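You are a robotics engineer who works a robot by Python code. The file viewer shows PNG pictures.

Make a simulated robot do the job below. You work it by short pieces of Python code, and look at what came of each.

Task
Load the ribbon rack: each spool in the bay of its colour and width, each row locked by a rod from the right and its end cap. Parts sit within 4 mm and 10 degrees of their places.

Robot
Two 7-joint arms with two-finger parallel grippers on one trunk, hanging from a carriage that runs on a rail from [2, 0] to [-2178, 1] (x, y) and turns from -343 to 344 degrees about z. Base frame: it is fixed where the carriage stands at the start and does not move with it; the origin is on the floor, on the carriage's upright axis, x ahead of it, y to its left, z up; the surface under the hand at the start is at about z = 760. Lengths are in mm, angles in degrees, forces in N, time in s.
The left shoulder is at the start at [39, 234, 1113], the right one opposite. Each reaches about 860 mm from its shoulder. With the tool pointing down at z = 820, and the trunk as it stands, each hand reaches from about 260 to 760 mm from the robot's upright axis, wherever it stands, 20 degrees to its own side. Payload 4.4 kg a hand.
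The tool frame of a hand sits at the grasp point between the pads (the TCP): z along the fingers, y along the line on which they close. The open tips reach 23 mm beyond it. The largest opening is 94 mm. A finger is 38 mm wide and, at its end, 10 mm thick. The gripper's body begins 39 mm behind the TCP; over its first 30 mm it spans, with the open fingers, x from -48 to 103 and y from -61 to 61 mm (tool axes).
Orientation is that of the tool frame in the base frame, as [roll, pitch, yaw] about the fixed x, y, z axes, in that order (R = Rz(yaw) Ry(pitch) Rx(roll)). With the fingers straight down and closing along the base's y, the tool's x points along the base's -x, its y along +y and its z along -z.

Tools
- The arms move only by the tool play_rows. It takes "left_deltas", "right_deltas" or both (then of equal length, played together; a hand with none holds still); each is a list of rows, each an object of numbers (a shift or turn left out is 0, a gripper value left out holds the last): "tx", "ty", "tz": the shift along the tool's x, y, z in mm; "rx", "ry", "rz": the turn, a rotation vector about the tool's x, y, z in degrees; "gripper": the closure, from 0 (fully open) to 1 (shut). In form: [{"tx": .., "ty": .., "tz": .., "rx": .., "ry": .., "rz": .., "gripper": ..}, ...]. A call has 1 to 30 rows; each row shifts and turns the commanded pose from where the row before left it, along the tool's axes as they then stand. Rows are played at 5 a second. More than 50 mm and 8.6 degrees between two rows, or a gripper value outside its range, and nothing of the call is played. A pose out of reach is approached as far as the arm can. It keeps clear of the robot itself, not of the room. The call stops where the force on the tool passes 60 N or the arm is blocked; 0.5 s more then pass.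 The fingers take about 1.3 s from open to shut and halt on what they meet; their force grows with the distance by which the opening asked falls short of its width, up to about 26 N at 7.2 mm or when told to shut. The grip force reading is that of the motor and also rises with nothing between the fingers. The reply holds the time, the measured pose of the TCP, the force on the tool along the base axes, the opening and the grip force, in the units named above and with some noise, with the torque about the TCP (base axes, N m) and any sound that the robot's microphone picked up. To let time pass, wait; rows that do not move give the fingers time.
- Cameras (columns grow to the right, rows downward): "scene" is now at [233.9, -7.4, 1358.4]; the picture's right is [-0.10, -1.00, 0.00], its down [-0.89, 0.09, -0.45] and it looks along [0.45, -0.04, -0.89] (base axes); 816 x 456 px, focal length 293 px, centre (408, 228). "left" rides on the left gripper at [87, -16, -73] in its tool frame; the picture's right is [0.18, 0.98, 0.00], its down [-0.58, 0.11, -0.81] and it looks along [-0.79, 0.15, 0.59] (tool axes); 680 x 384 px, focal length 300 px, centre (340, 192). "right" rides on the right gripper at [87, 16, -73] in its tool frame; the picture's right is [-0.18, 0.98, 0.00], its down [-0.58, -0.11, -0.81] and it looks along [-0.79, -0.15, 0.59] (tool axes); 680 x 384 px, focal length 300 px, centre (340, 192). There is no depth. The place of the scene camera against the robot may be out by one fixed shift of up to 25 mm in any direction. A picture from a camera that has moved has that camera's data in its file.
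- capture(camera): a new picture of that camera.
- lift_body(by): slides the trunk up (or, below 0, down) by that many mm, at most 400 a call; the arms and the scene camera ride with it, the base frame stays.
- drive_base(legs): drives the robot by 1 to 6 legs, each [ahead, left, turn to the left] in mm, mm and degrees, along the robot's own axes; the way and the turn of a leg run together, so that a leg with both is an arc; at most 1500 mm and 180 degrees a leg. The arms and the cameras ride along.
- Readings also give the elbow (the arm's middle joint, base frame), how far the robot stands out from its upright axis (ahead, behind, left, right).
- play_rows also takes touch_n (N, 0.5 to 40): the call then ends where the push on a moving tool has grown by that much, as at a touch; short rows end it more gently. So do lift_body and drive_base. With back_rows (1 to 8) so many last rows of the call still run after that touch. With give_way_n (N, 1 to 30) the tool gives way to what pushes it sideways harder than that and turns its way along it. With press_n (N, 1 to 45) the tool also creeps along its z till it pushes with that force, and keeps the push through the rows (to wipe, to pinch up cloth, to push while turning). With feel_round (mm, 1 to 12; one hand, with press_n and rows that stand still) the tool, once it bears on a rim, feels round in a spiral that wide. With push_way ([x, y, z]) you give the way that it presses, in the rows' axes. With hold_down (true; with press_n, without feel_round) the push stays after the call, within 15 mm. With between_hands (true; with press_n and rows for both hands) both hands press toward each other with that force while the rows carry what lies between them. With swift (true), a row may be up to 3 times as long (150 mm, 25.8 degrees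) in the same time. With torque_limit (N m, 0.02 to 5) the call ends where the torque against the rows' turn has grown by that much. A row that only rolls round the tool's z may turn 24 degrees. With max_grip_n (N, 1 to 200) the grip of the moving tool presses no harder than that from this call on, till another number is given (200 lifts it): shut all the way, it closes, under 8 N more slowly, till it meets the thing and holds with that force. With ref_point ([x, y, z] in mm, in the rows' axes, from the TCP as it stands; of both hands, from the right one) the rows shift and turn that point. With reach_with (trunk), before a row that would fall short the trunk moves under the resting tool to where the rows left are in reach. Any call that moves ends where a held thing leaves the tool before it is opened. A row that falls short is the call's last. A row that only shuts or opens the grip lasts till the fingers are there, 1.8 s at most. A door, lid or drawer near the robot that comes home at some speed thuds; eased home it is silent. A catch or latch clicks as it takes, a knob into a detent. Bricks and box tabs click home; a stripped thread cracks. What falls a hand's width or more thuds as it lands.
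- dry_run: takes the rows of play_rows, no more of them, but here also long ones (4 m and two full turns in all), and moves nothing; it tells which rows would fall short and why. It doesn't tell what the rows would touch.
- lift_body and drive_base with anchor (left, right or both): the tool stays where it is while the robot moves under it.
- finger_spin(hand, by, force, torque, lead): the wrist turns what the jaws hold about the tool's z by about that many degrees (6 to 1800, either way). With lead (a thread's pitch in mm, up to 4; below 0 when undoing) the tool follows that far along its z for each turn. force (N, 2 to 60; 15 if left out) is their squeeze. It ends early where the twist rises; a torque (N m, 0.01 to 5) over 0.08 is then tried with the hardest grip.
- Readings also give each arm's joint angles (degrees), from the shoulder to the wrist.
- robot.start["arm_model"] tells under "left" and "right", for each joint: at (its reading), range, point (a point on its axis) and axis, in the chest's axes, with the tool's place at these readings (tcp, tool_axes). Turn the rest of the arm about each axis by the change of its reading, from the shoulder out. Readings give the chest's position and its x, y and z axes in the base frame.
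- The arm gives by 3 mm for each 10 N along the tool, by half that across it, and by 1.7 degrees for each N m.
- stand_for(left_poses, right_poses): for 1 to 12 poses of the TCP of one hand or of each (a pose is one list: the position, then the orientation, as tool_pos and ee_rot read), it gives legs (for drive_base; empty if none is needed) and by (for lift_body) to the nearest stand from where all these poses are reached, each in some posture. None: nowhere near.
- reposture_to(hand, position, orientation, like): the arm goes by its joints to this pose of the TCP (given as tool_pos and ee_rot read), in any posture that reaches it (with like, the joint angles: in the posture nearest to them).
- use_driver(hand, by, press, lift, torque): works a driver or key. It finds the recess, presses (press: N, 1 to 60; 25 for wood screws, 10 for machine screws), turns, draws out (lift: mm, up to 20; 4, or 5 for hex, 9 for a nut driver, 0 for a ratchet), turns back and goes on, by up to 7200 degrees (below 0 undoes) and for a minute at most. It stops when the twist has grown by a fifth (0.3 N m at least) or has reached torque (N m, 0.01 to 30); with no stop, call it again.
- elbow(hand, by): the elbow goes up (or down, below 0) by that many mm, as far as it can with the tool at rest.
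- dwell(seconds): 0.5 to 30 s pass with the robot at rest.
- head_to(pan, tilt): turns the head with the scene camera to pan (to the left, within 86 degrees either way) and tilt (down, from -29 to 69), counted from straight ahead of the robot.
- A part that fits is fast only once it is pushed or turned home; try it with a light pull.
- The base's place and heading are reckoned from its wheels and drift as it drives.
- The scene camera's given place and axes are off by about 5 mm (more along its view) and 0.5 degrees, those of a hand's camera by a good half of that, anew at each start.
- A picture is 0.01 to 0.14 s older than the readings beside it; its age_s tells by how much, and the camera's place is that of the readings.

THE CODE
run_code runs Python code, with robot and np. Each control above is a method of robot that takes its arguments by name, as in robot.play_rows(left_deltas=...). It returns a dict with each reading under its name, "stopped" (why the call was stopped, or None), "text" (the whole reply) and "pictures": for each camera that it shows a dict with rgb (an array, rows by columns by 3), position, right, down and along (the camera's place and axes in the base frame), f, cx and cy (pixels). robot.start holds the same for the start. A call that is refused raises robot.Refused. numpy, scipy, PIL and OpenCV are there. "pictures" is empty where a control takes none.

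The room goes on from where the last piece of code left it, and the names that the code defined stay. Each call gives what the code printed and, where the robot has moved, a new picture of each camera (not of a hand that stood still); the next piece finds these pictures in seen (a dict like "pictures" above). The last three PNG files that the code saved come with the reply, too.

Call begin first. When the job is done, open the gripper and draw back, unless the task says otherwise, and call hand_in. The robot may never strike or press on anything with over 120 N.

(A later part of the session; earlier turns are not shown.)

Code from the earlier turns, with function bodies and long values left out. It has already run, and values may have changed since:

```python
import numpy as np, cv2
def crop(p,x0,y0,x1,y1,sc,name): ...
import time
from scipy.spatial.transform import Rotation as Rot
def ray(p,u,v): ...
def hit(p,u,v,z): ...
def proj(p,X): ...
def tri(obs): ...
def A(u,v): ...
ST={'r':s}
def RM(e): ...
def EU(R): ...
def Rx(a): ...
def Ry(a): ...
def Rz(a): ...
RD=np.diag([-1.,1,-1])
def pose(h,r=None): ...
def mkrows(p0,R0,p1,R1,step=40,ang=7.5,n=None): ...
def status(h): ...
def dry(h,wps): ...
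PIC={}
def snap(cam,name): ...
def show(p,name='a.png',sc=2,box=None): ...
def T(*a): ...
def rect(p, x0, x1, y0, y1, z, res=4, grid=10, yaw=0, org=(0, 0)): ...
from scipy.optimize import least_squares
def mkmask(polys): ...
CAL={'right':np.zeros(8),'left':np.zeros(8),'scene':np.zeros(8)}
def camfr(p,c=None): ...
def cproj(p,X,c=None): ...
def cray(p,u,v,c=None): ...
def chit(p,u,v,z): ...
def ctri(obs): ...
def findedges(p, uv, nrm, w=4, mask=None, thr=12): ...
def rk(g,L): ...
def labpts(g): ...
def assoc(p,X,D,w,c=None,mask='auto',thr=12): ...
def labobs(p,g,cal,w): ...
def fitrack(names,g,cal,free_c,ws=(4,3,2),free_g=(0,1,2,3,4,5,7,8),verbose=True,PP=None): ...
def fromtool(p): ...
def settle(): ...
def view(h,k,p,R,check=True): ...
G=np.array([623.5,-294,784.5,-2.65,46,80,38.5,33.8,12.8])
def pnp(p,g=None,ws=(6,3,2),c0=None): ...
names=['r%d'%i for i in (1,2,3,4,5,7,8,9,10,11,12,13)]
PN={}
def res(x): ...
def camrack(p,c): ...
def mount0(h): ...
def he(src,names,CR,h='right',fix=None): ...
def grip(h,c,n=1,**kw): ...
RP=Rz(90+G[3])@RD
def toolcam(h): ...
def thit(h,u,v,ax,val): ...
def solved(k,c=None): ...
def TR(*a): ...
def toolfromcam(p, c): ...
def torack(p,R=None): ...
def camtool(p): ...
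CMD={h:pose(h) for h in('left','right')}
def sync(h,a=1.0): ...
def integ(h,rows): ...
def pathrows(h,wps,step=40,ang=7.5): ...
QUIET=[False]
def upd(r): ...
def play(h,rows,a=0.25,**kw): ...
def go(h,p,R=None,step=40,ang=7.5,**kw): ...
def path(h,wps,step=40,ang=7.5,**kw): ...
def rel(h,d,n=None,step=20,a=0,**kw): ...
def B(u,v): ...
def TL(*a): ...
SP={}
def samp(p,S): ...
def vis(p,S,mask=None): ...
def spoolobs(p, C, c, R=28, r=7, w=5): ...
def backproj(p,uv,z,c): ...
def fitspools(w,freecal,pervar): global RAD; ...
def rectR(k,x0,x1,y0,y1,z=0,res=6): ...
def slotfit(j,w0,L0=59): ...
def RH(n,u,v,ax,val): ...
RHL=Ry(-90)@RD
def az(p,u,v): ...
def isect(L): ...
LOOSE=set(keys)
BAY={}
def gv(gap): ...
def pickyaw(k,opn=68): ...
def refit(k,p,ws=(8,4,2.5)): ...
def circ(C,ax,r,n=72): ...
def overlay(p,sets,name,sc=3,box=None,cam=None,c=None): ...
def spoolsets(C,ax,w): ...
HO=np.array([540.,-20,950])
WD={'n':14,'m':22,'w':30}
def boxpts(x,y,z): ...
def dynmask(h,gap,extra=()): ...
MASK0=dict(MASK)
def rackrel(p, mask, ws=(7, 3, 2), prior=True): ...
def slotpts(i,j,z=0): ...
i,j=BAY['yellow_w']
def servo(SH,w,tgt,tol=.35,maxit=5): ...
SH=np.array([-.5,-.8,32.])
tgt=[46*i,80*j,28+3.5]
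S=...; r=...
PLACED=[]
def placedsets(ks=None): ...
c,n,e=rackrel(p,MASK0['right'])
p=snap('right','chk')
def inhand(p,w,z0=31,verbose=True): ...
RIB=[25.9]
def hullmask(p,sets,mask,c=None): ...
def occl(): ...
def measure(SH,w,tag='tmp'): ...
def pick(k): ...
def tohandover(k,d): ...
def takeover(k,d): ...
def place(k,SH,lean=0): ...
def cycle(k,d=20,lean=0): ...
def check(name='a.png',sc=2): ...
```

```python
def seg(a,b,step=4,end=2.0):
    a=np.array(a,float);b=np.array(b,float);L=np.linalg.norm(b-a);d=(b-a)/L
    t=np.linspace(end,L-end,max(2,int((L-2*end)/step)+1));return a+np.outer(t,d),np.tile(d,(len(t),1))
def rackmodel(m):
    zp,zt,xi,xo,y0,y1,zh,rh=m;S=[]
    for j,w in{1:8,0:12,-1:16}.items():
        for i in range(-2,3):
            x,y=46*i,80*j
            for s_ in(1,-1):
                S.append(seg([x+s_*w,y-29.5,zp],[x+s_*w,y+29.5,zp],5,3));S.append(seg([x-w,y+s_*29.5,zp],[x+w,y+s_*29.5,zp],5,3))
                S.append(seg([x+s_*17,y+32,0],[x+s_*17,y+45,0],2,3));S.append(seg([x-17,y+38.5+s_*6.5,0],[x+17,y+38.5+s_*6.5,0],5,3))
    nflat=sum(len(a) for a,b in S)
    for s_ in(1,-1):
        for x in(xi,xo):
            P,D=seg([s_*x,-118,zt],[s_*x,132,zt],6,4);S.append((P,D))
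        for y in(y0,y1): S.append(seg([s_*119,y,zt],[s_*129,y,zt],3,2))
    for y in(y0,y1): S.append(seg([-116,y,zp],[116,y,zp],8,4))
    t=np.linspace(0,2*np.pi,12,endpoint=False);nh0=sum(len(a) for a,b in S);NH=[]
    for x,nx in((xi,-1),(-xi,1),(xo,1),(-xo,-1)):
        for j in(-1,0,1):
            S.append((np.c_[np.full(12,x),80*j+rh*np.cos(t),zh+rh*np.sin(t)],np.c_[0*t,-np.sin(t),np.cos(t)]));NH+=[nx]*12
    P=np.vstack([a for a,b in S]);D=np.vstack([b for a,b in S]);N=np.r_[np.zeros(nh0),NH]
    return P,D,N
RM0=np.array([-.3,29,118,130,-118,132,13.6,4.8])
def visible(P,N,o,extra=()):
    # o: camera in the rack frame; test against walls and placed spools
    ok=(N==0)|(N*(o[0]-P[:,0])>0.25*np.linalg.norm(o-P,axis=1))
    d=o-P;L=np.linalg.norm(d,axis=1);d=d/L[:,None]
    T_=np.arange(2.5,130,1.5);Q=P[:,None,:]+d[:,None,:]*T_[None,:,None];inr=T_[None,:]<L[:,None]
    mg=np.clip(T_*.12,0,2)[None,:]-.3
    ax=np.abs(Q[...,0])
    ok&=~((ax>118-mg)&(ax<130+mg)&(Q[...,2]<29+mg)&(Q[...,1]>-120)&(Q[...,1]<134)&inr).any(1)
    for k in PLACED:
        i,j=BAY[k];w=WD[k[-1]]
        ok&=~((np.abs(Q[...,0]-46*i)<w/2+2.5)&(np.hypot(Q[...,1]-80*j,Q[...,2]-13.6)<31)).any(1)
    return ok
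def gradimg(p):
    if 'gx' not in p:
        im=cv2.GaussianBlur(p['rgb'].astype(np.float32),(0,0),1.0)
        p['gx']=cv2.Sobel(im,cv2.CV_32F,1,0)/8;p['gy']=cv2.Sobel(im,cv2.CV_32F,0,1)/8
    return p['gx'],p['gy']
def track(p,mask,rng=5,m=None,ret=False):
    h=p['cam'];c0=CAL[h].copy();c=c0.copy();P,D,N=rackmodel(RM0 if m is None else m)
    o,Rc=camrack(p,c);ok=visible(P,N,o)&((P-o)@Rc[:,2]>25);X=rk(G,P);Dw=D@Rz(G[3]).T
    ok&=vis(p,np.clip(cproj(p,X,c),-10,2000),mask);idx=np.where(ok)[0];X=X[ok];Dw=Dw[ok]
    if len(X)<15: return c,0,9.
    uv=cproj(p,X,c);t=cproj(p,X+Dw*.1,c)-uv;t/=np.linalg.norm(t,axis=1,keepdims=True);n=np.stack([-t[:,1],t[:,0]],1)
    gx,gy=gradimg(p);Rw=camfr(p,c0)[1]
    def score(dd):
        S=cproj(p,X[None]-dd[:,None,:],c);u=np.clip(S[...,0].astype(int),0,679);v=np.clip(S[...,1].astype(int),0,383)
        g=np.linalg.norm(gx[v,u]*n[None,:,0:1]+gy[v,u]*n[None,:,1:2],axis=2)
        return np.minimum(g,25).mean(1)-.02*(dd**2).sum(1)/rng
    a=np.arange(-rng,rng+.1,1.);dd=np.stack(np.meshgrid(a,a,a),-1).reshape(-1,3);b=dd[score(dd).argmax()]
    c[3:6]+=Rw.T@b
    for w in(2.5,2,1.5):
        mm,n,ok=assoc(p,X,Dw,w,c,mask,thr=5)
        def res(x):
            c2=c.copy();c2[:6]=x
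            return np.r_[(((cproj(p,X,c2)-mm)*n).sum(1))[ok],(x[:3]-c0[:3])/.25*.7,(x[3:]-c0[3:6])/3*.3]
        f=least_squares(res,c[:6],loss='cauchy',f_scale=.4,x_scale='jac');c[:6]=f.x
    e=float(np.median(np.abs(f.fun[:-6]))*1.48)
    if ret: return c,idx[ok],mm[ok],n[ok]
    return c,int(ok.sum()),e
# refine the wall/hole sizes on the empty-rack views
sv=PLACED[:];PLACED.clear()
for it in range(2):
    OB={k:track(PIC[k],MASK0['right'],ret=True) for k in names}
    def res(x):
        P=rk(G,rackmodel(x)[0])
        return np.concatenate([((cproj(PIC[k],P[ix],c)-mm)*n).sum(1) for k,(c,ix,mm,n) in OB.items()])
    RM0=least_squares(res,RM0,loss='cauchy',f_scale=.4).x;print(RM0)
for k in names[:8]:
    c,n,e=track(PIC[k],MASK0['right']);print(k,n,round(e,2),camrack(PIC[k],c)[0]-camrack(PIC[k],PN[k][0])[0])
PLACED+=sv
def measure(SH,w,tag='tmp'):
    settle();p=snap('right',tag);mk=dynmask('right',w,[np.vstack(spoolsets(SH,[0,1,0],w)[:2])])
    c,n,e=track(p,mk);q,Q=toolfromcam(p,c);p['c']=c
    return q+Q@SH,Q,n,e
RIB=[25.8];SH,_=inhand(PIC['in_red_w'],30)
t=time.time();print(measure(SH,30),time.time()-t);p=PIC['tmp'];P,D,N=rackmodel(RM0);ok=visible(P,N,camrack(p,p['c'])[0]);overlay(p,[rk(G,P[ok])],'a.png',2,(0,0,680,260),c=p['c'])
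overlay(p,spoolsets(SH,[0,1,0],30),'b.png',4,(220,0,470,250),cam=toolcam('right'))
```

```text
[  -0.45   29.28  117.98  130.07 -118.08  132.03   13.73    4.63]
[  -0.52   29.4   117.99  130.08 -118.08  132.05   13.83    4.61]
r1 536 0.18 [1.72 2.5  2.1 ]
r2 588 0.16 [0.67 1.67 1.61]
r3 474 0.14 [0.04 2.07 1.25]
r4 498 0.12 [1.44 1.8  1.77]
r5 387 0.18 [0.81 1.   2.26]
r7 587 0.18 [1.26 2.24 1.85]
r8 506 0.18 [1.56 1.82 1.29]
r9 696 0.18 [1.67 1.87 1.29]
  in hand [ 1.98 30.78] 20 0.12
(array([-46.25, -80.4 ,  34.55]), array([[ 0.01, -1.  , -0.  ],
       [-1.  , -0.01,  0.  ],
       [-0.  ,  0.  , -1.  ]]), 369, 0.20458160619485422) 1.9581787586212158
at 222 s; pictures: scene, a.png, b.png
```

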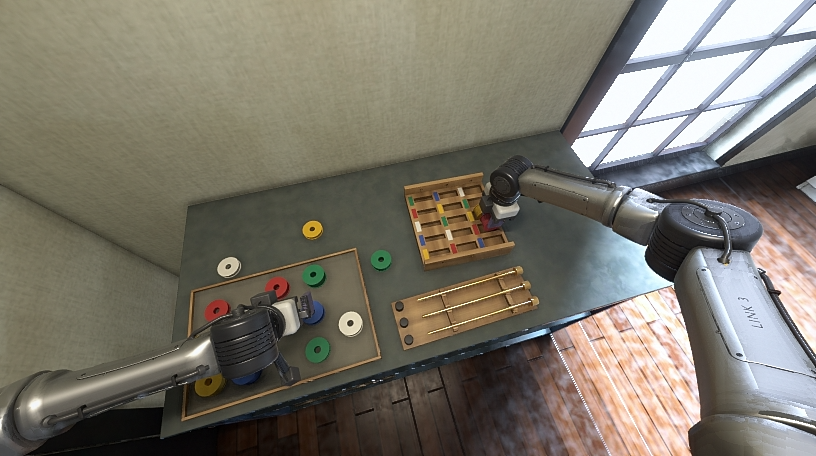

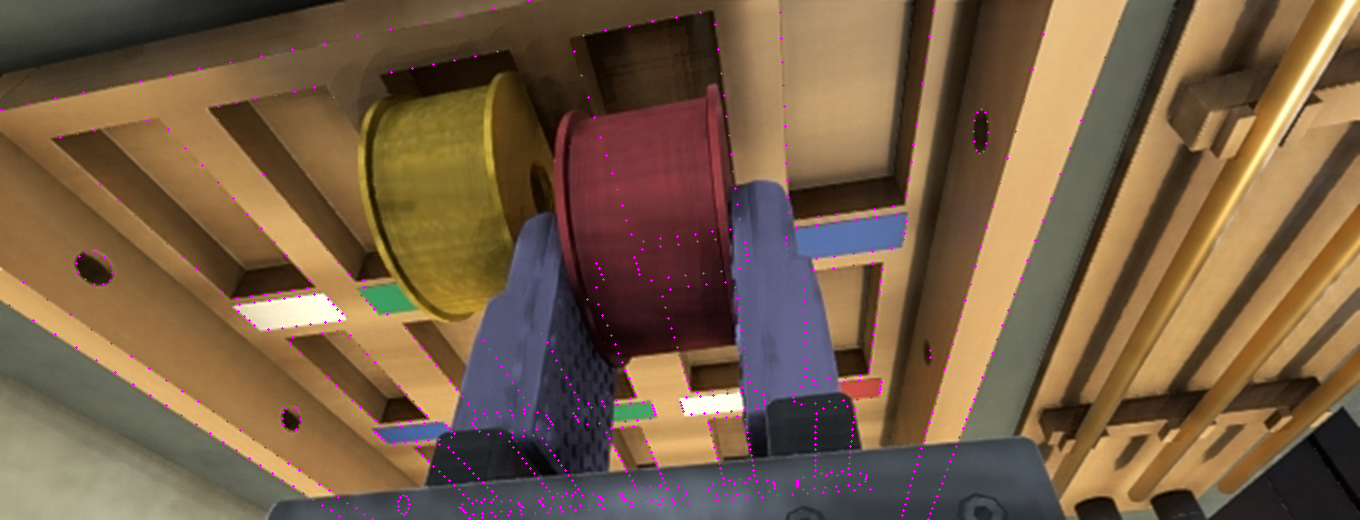

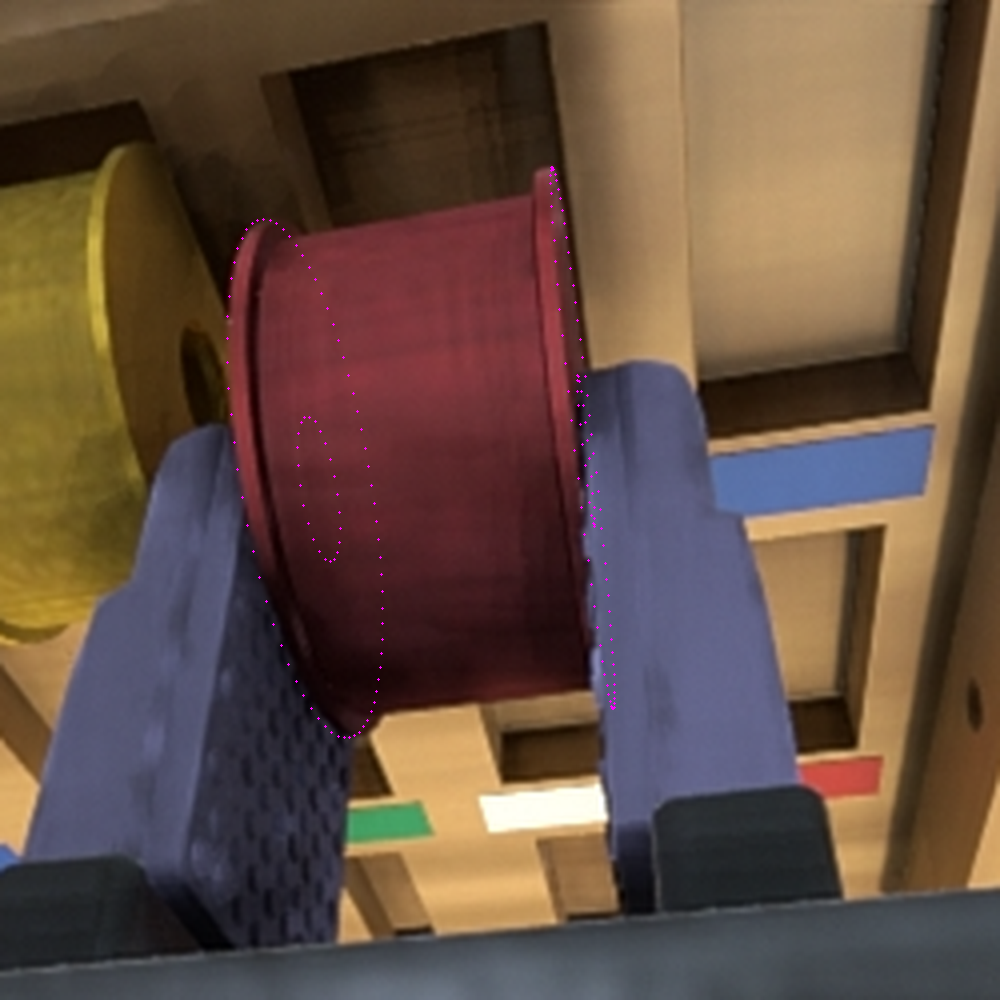

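```python
def insert(k,SH):
    w=WD[k[-1]];i,j=BAY[k]
    for tr in range(4):
        S=servo(SH,w,[46*i,80*j,31.5])
        r=rel('right',[0,0,-(S[2]-22.5)],step=1.5,touch_n=3)
        if not r['stopped']: break
        S,Q,n,e=measure(SH,w);print('   touched at',S-[46*i,80*j,0]);rel('right',[0,0,31.5-S[2]],step=3)
    else: raise RuntimeError('no entry')
    S,Q,n,e=measure(SH,w)
    zmin=11.5
    if j==-1 and abs(i)==2: zmin=max(zmin,30.6-(SH[2]-23))
    r=rel('right',Rz(G[3])@[(46*i-S[0])*.5,(80*j-S[1])*.7,-(S[2]-zmin)],step=1.,touch_n=3);S,Q,n,e=measure(SH,w,'seat_'+k);print('  seated',S-[46*i,80*j,0],bool(r['stopped']),ST['r']['right_force'])
    assert S[2]<18
    grip('right',gv(w+4));settle()
    rel('right',[0,0,25],step=5);rel('right',[0,0,45],step=22);grip('right',0);PLACED.append(k)
def place(k,SH,lean=0):
    w=WD[k[-1]];i,j=BAY[k];R=Rz(90+G[3])@Ry(lean)@RD
    tg=lambda z:rk(G,[46*i,80*j,z])-R@SH
    mid=(tg(0)+CMD['right'][0])/2;mid[2]=960
    wps=[(mid,R),(tg(95),R),(tg(78),R)]
    t=dry('right',wps+[(tg(12),R)]);assert 'every row' in t,t
    r=path('right',wps);assert not r['stopped']
    S,Q,n,e=measure(SH,w);d=[46*i,80*j,78]-S;print('   high',d,n,round(e,2));assert n>=30 and e<.5 and np.linalg.norm(d)<8
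    r=rel('right',Rz(G[3])@(d+[0,0,-20]),step=10);r=rel('right',[0,0,-25],step=4,touch_n=3);assert not r['stopped']
    insert(k,SH)
def check(name='a.png',sc=2):
    settle();p=snap('right','chk');c,n,e=track(p,MASK0['right']);print('check',n,e)
    overlay(p,placedsets(),name,sc,(0,0,680,260),c=c)
QUIET[0]=True;insert('red_w',SH);QUIET[0]=False
cycle('green_w');check()
```

```text
servo [-0.26 -0.38 34.54] ax [ 0.29 -0.15] 370 0.21
   servo [-0.25 -0.46 31.86] ax [ 0.3  -0.15] 372 0.21
  seated [-0.23 -0.7  13.78] True [-0.5, -0.7, 0.5]
green_w yaw 0 clear 22.6 refit shift [ 0.65 -0.59  0.  ] 38 0.11 rel [ -0.07   2.12 -60.91]
  right gap 30.0 F [-2.5, 0.0, 0.9]
  in hand [ 0.82 31.26] 20 0.15
   high [ 2.04 -0.81  2.44] 468 0.23
   servo [ 0.57 -0.42 33.86] ax [0.11 0.06] 343 0.21
   servo [ 0.74  0.52 31.75] ax [0.1  0.06] 342 0.25
   servo [ 0.45 -0.42 30.63] ax [0.09 0.06] 328 0.23
   servo [-0.07  0.47 31.94] ax [0.11 0.06] 341 0.24
  seated [-0.15  0.79 13.85] True [0.3, 0.8, 0.9]
green_w done at 286.2
check 586 0.18142166431392964
at 287 s; pictures: scene, right, a.png
```

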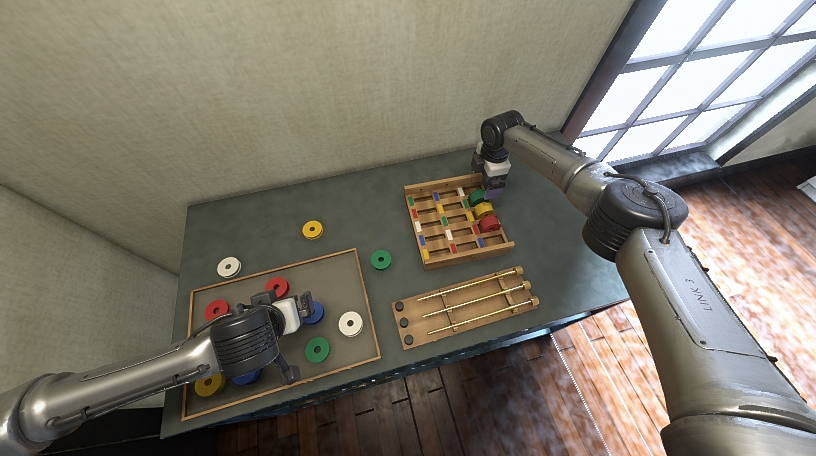

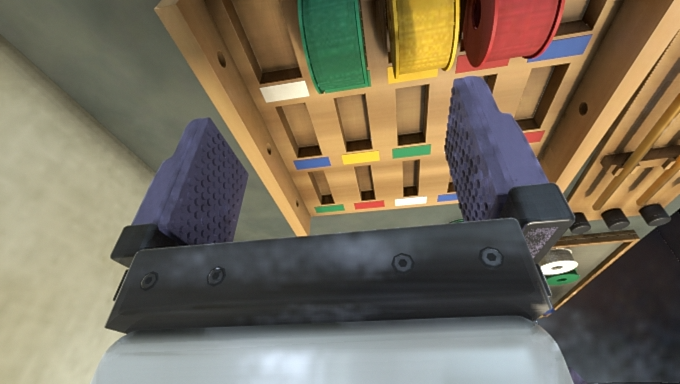

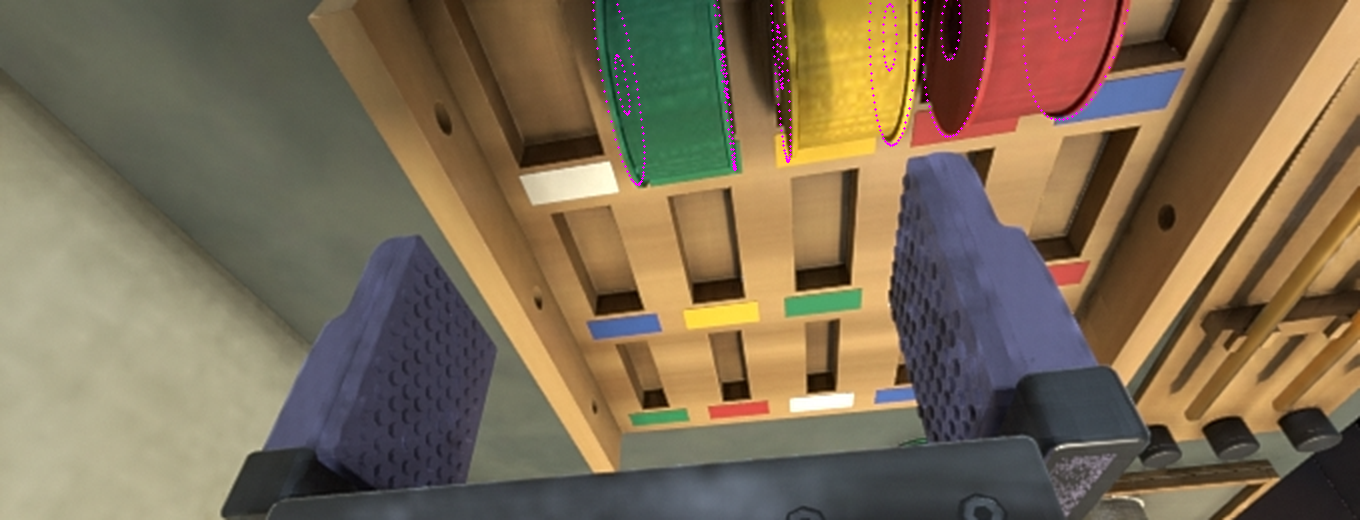

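```python
pick('blue_w');p=tohandover('blue_w',11)
overlay(p,spoolsets([0,-.75,40],[0,1,0],30),'b.png',4,(220,0,470,250),cam=toolcam('right'))
```

```text
blue_w yaw -45 clear 11.4 refit shift [-1.26 -0.48  0.  ] 51 0.21 rel [ -2.56   0.48 -58.82]
at 310 s; pictures: scene, right, left, b.png
```

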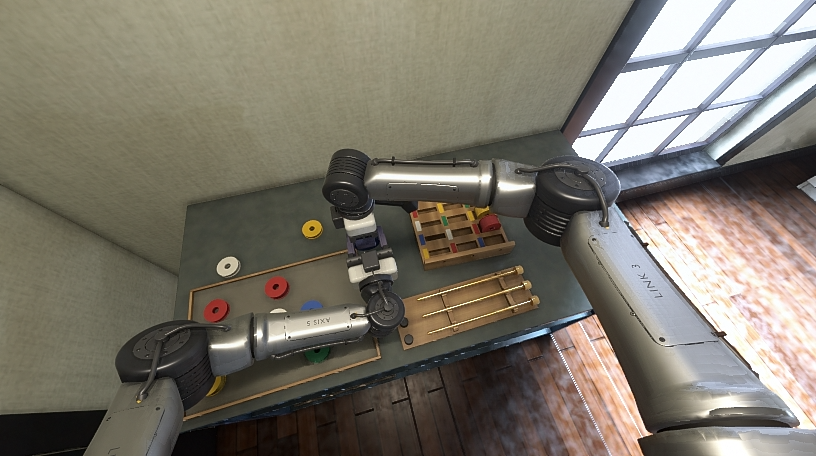

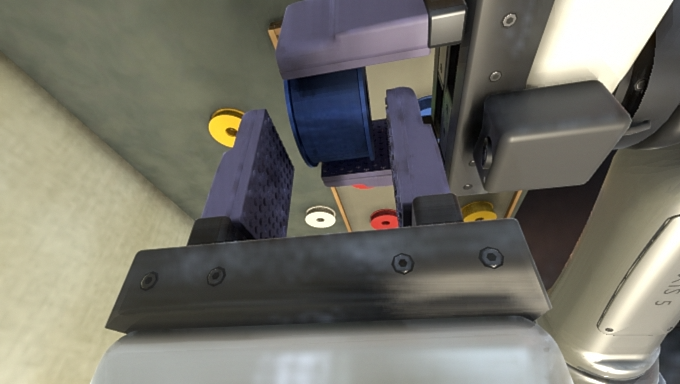

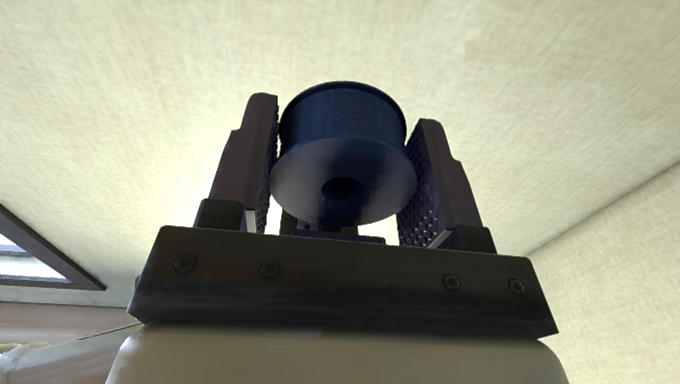

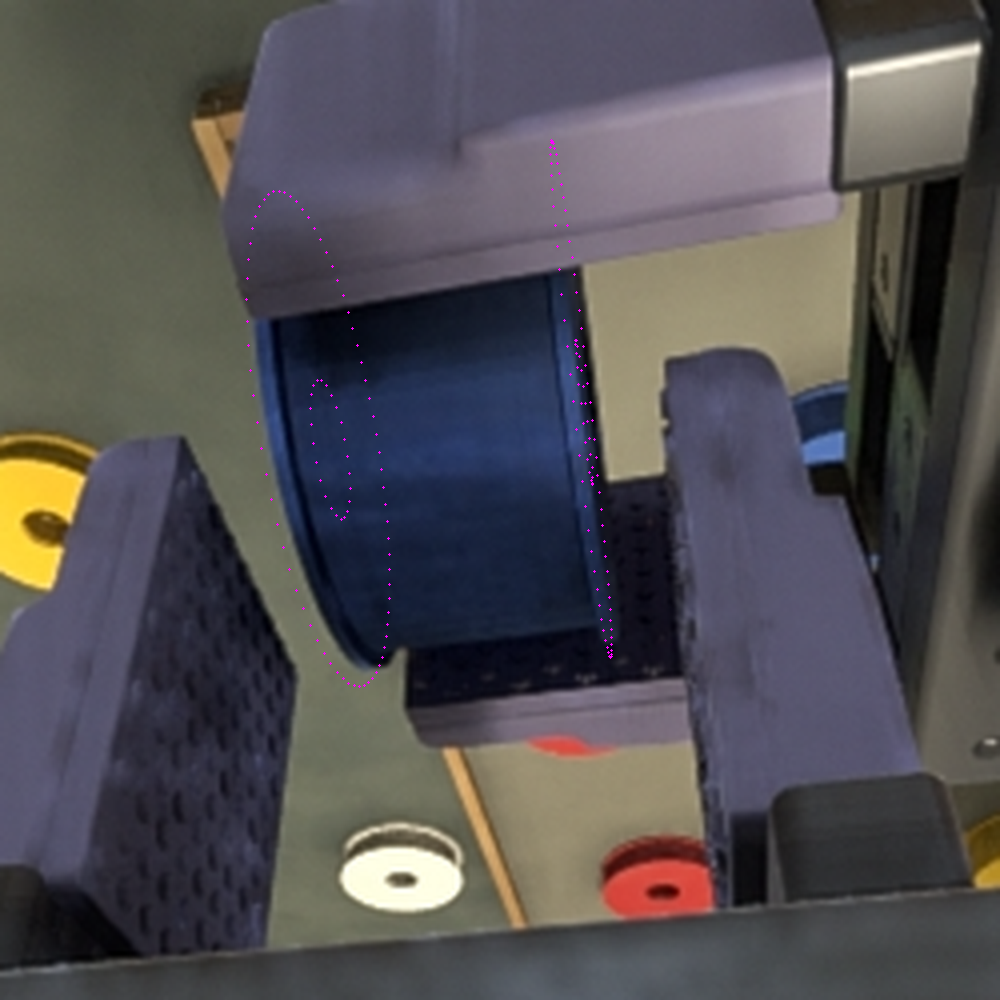

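```python
rel('right',[-1,0,-2]);SH=takeover('blue_w',11)
p=PIC['in_blue_w'];overlay(p,spoolsets(SH,[0,1,0],30),'b.png',4,(220,0,470,250),cam=toolcam('right'))
```

```text
right gap 29.4 F [-1.5, -0.2, 0.0]
  in hand [ 1.01 39.19] 20 0.06
at 319 s; pictures: scene, right, left, b.png
```

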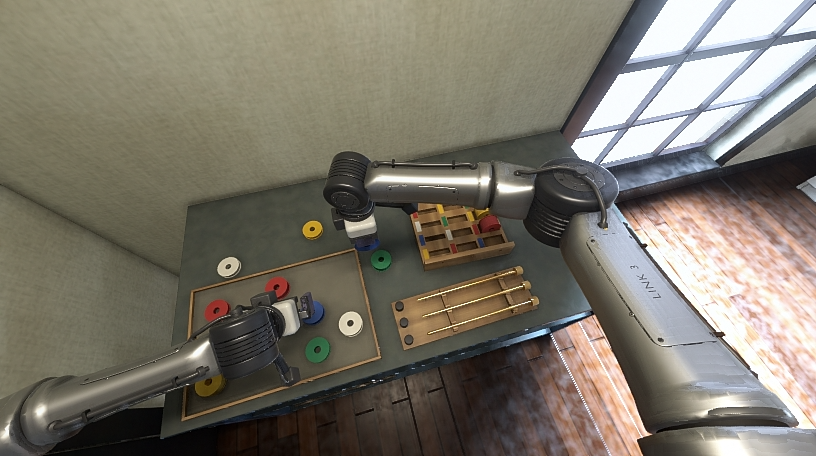

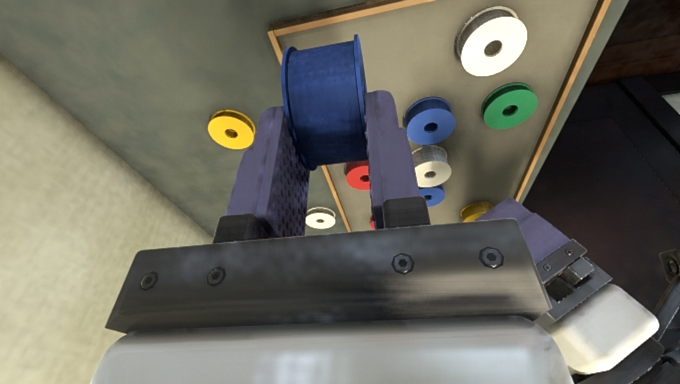

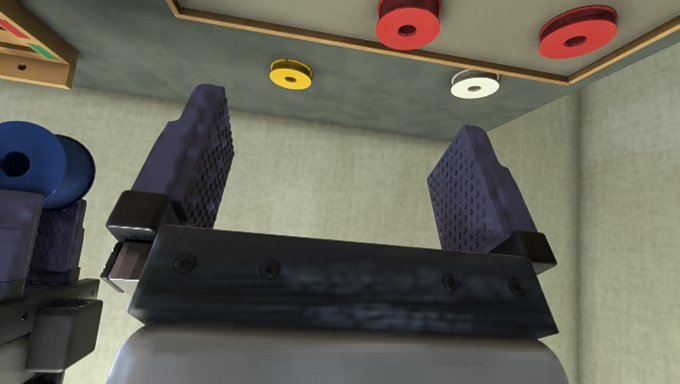

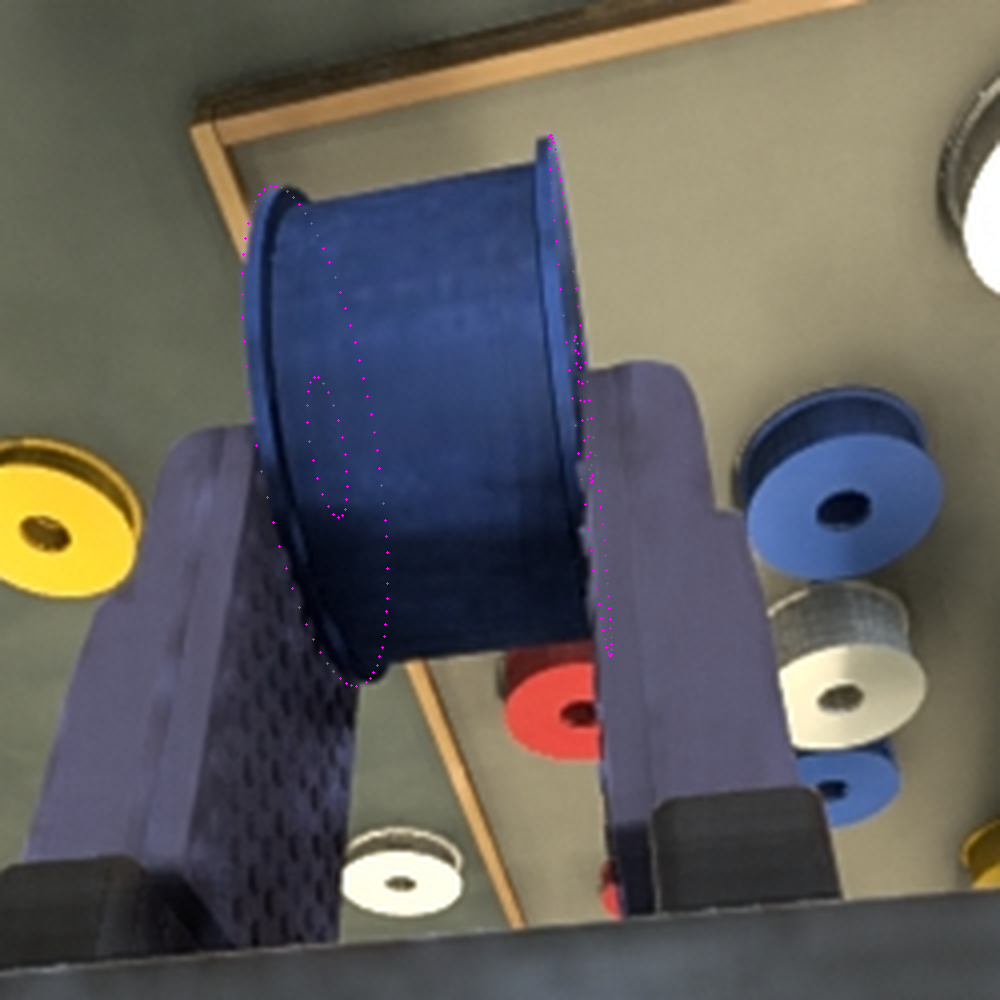

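```python
SH[1]=-.55
QUIET[0]=True;place('blue_w',SH);QUIET[0]=False;check()
pick('white_w');p=tohandover('white_w',11)
overlay(p,spoolsets([0,-.6,40],[0,1,0],30),'b.png',4,(220,0,470,250),cam=toolcam('right'))
```

```text
high [-0.68  1.21 -0.01] 354 0.24
   servo [ 0.89  0.21 33.02] ax [-0.08 -0.29] 251 0.25
   servo [-0.59  0.6  31.53] ax [-0.11 -0.3 ] 247 0.25
   servo [ 0.15 -0.59 31.39] ax [-0.1  -0.29] 255 0.26
  seated [ 0.09 -0.38 15.24] False [0.1, -0.1, -0.2]
check 529 0.2055751332814238
  no refit
at 361 s; pictures: scene, right, left, a.png, b.png
```

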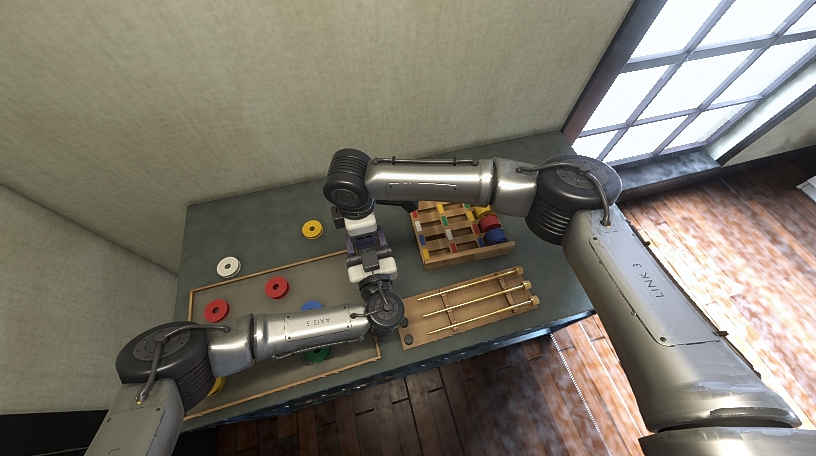

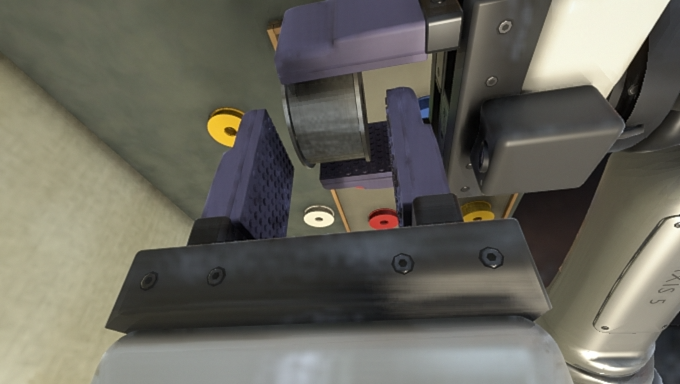

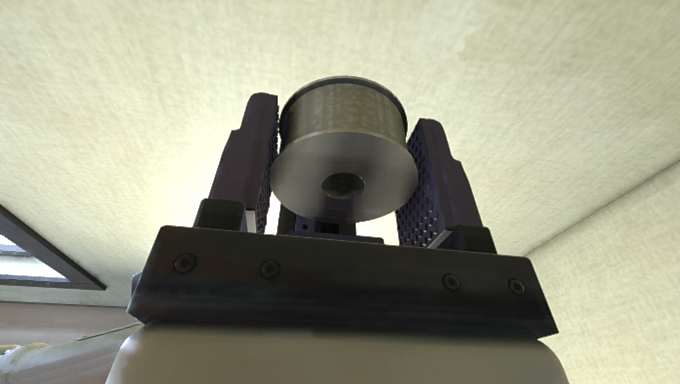

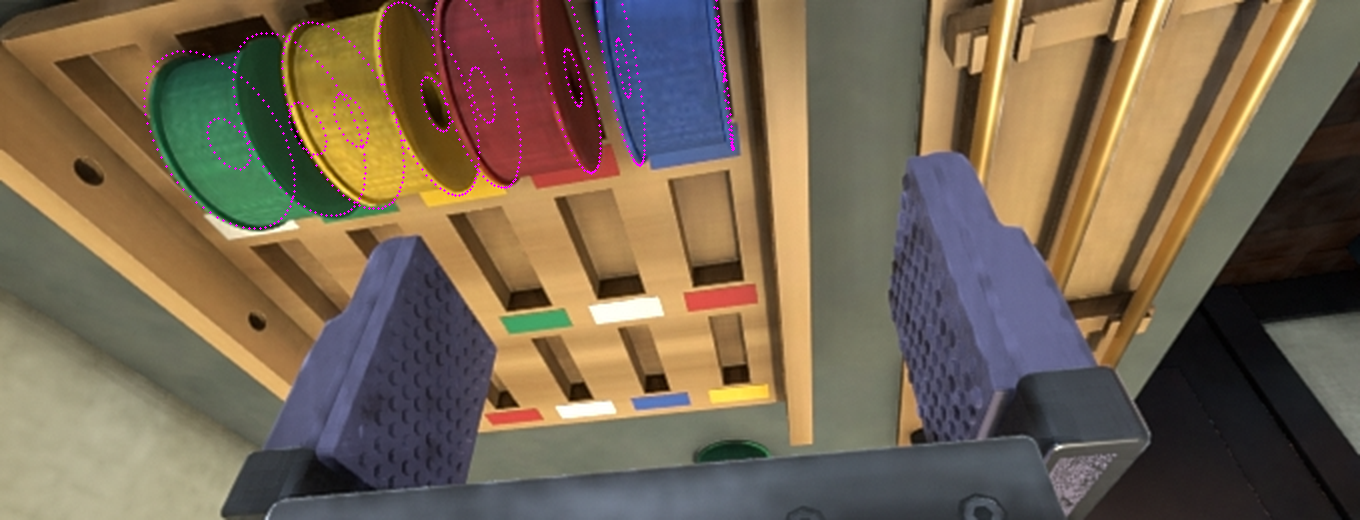

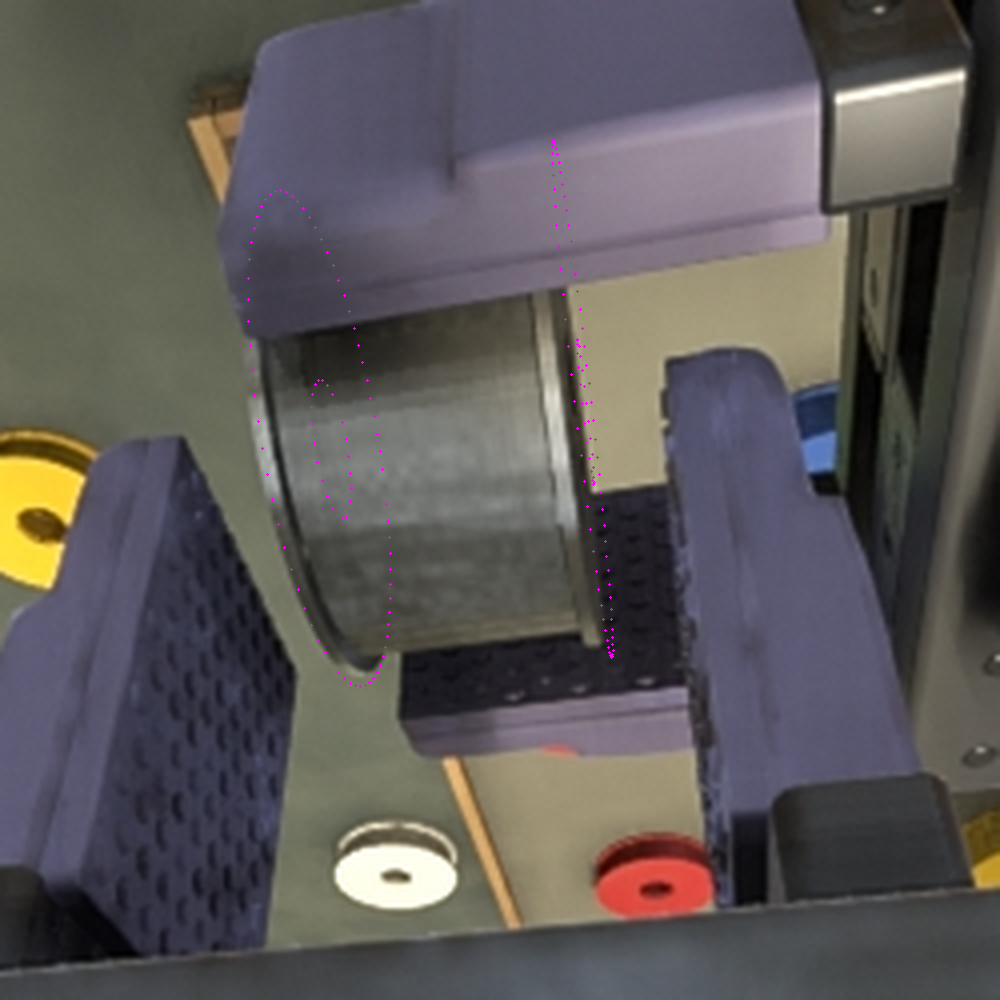

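```python
rel('right',[0,0,-.5]);SH=takeover('white_w',11);SH[1]=-.6
p=PIC['in_white_w'];overlay(p,spoolsets(SH,[0,1,0],30),'b.png',4,(220,0,470,250),cam=toolcam('right'))
def turn(a):
    r=upd(robot.drive_base(legs=[[0,0,float(a)]]));settle();sync('left');sync('right');print('base',ST['r']['robot x, y, heading'],ST['r']['chest position'])
def lift(by):
    r=upd(robot.lift_body(by=float(by)));settle();sync('left');sync('right');print('chest',ST['r']['chest position'])
turn(15);status('left');status('right')
print(dry('right',[([620,-200,960],RP),(rk(G,[92,-80,135]),RP),(rk(G,[92,-80,50]),RP)]))
```

```text
right gap 29.6 F [1.2, -0.6, -0.4]
  in hand [-0.22 41.4 ] 20 0.19
base [-1.0, -2.0, 15.4] [-0.6, 1.2, 1263.9]
left pos [368.6, 278.2, 949.0] rot [179.9, 29.9, -164.9] F [0.3, -0.1, -1.0] T [0.01, 0.02, 0.0] gap 93.9 gf 0.1 
   q [59.2, 47.1, -88.3, 128.9, 30.8, -83.4, 84.6] elb [137.6, 540.0, 1122.8] t 372.2
right pos [527.7, 122.5, 990.3] rot [179.9, 0.1, -74.7] F [-1.1, 0.7, 0.6] T [0.03, -0.02, 0.02] gap 29.6 gf 26.7 
   q [77.2, 16.9, -89.7, 85.5, 78.2, -85.5, -20.9] elb [464.6, -199.4, 1184.2] t 372.2
every row is in reach
at 372 s; pictures: scene, right, left, b.png
```

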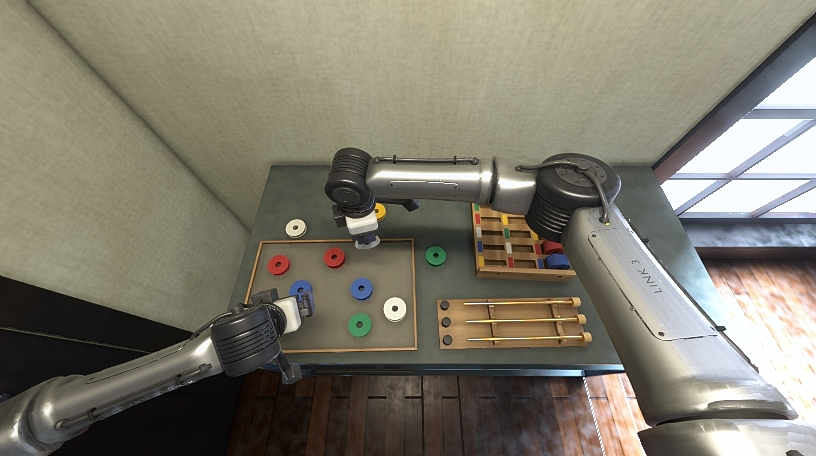

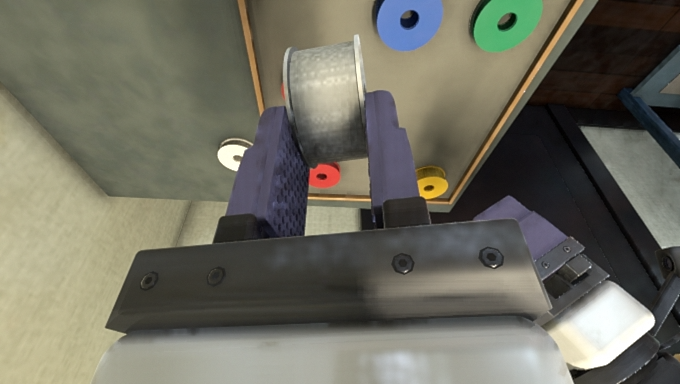

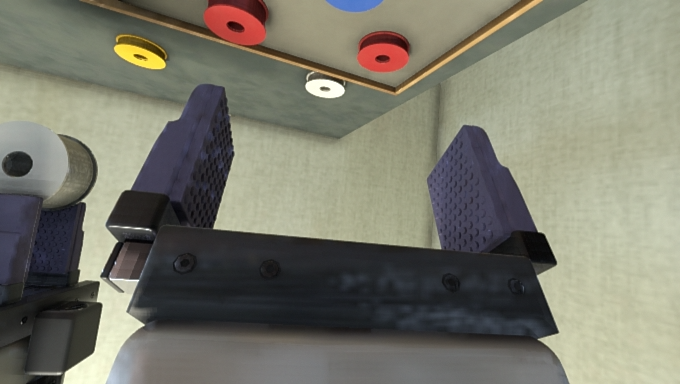

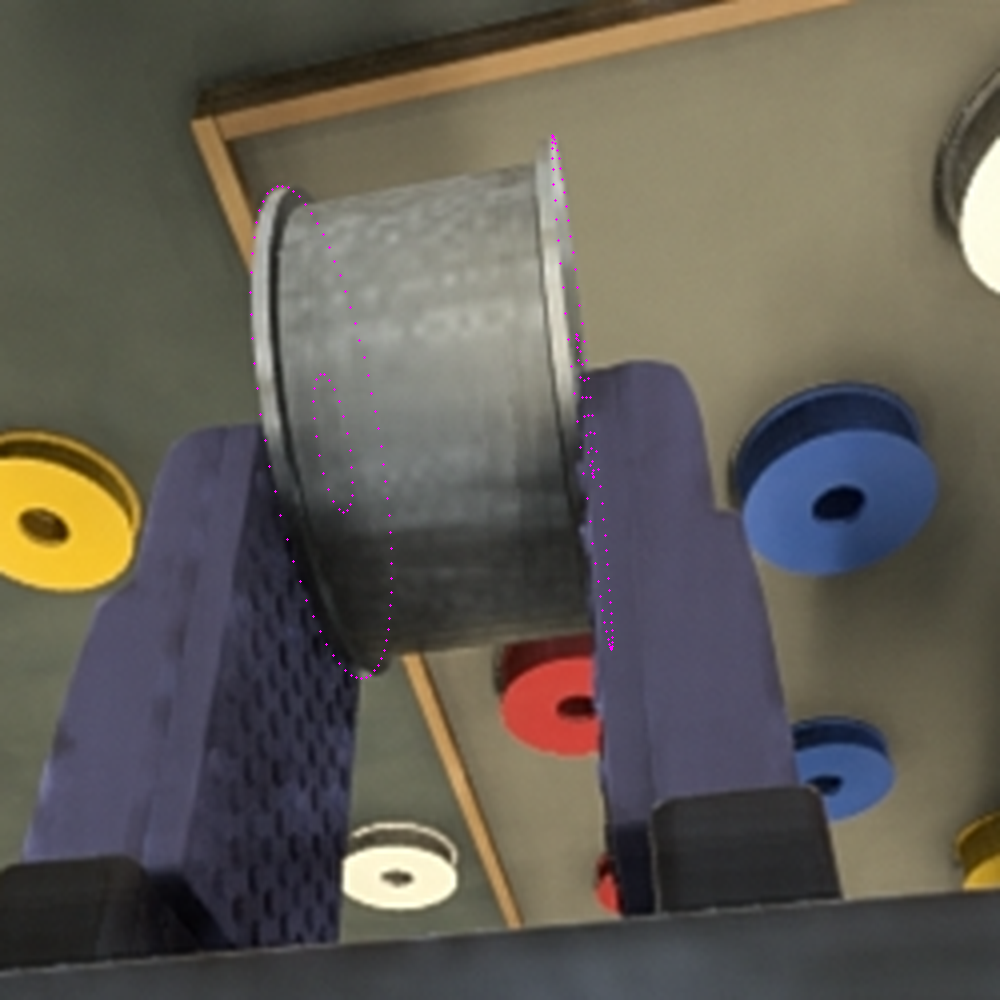

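```python
def register(mask=None,rng=8,moveall=True):
    global RP
    settle();p=snap('right','reg');c,n,e=track(p,MASK0['right'] if mask is None else mask,rng=rng)
    o,Rc=camrack(p,c);ow,Rw,_,_=camfr(p)
    yaw=Rot.from_matrix(Rw@Rc.T).as_rotvec(degrees=True)[2];g0=ow-Rz(yaw)@o
    print('register',n,round(e,2),g0-G[:3],round(yaw-G[3],2));assert n>60 and e<.4
    if moveall:
        for k in SP:
            q=Rz(yaw-G[3])@(SP[k]-G[:3])+g0;SP[k][:2]=q[:2]
    G[:2]=g0[:2];G[3]=yaw;RP=Rz(90+G[3])@RD
    return p,c
path('right',[([600,-150,970],RP),(rk(G,[40,-60,150]),RP)])
mk=dynmask('right',30,[np.vstack(spoolsets(SH,[0,1,0],30)[:2])]);register(mk)
QUIET[0]=True;place('white_w',SH);QUIET[0]=False;check()
```

```text
register 443 0.18 [0.4  1.32 0.67] -0.0
   high [-1.11 -2.91  1.09] 478 0.21
   servo [-1.19 -1.41 34.31] ax [-0.01  0.1 ] 337 0.22
   servo [ 1.17  0.23 31.36] ax [0.02 0.06] 344 0.22
   servo [-0.32 -0.88 31.44] ax [-0.01  0.09] 326 0.2
  seated [-0.93 -0.1  14.46] True [-0.2, 0.3, 0.9]
check 476 0.16629364066452879
at 395 s; pictures: scene, right, a.png
```

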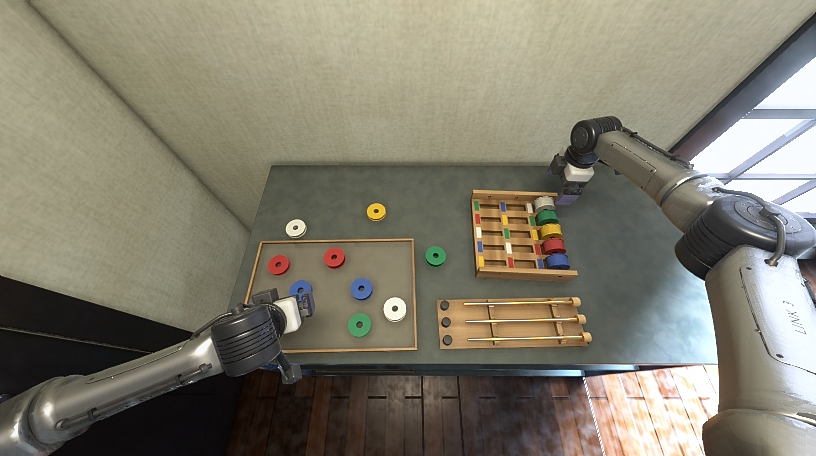

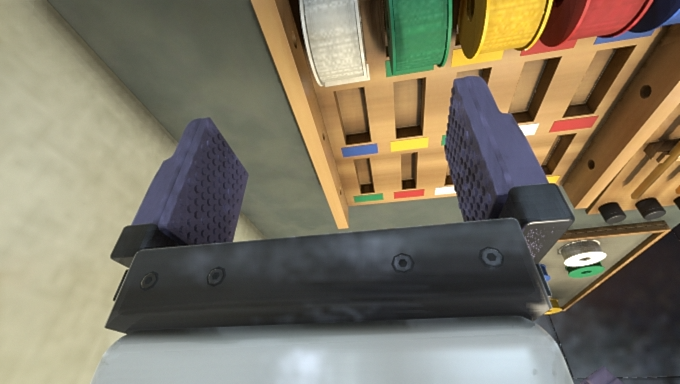

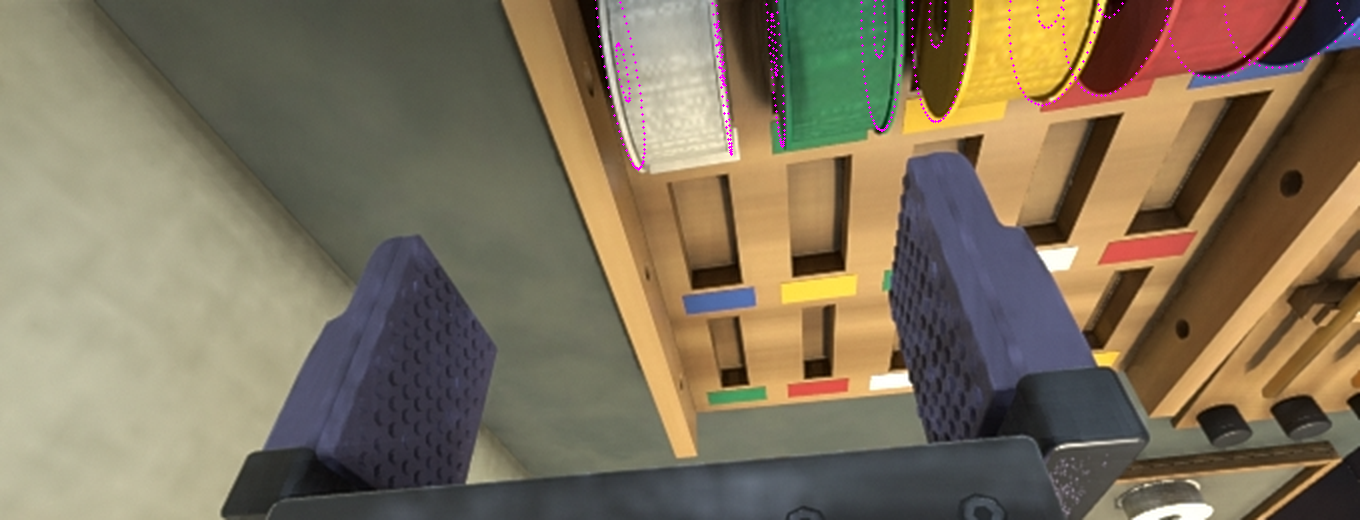

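```python
def servo(SH,w,tgt,tol=.4,maxit=6):
    for it in range(maxit):
        S,Q,n,e=measure(SH,w);d=np.asarray(tgt,float)-S
        print('   servo',S-[tgt[0],tgt[1],0],'ax',-Q[1:,1]*57.3,n,round(e,2))
        assert n>=30 and e<.6 and np.linalg.norm(d[:2])<8
        if abs(d[0])<tol and abs(d[1])<1.2 and abs(d[2])<2.5: return S
        rel('right',Rz(G[3])@(d*.7),step=6)
    return S
def cycle(k,d=20,lean=0):
    QUIET[0]=True
    try:
        pick(k);tohandover(k,d+1);SH=takeover(k,d);SH[1]=-.65;place(k,SH,lean)
    finally: QUIET[0]=False
    print(k,'done at',ST['r']['time_s'])
cycle('blue_m');cycle('yellow_m');check()
for k,nm in(('blue_m','b.png'),('yellow_m','c.png')):
    p=PIC['in_'+k];overlay(p,spoolsets(p['SH'],[0,1,0],22),nm,3,(220,0,470,250),cam=toolcam('right'))
```

```text
blue_m yaw 0 clear 24.4 refit shift [-0.51 -1.62  0.  ] 43 0.22 rel [ -2.35   1.04 -69.15]
  right gap 21.8 F [-1.0, -0.2, 0.1]
  in hand [ 0.18 27.03] 20 0.1
   high [-2.58 -0.02  0.8 ] 378 0.23
   servo [-0.89  1.49 32.23] ax [0.   0.21] 351 0.22
   servo [ 0.12  0.55 32.17] ax [-0.02  0.23] 351 0.25
  seated [-0.2  -0.34 13.81] True [-0.4, 0.0, -0.2]
blue_m done at 445.3
yellow_m yaw 0 clear 50.6 refit shift [-1.44 -0.86  0.  ] 51 0.31 rel [ -2.5    1.86 -66.78]
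  right gap 21.9 F [0.7, 0.2, -0.3]
  in hand [ 0.21 28.75] 20 0.13
   high [ 2.24 -1.88 -0.29] 338 0.2
   servo [ 1.24  0.35 33.32] ax [ 0.06 -0.11] 378 0.2
   servo [ 0.22  0.18 32.18] ax [ 0.06 -0.12] 377 0.2
  seated [ 0.81 -0.35 13.79] True [0.2, -0.1, -0.1]
yellow_m done at 494.7
check 413 0.17470052767094157
at 495 s; pictures: scene, right, left, a.png, b.png, c.png
```

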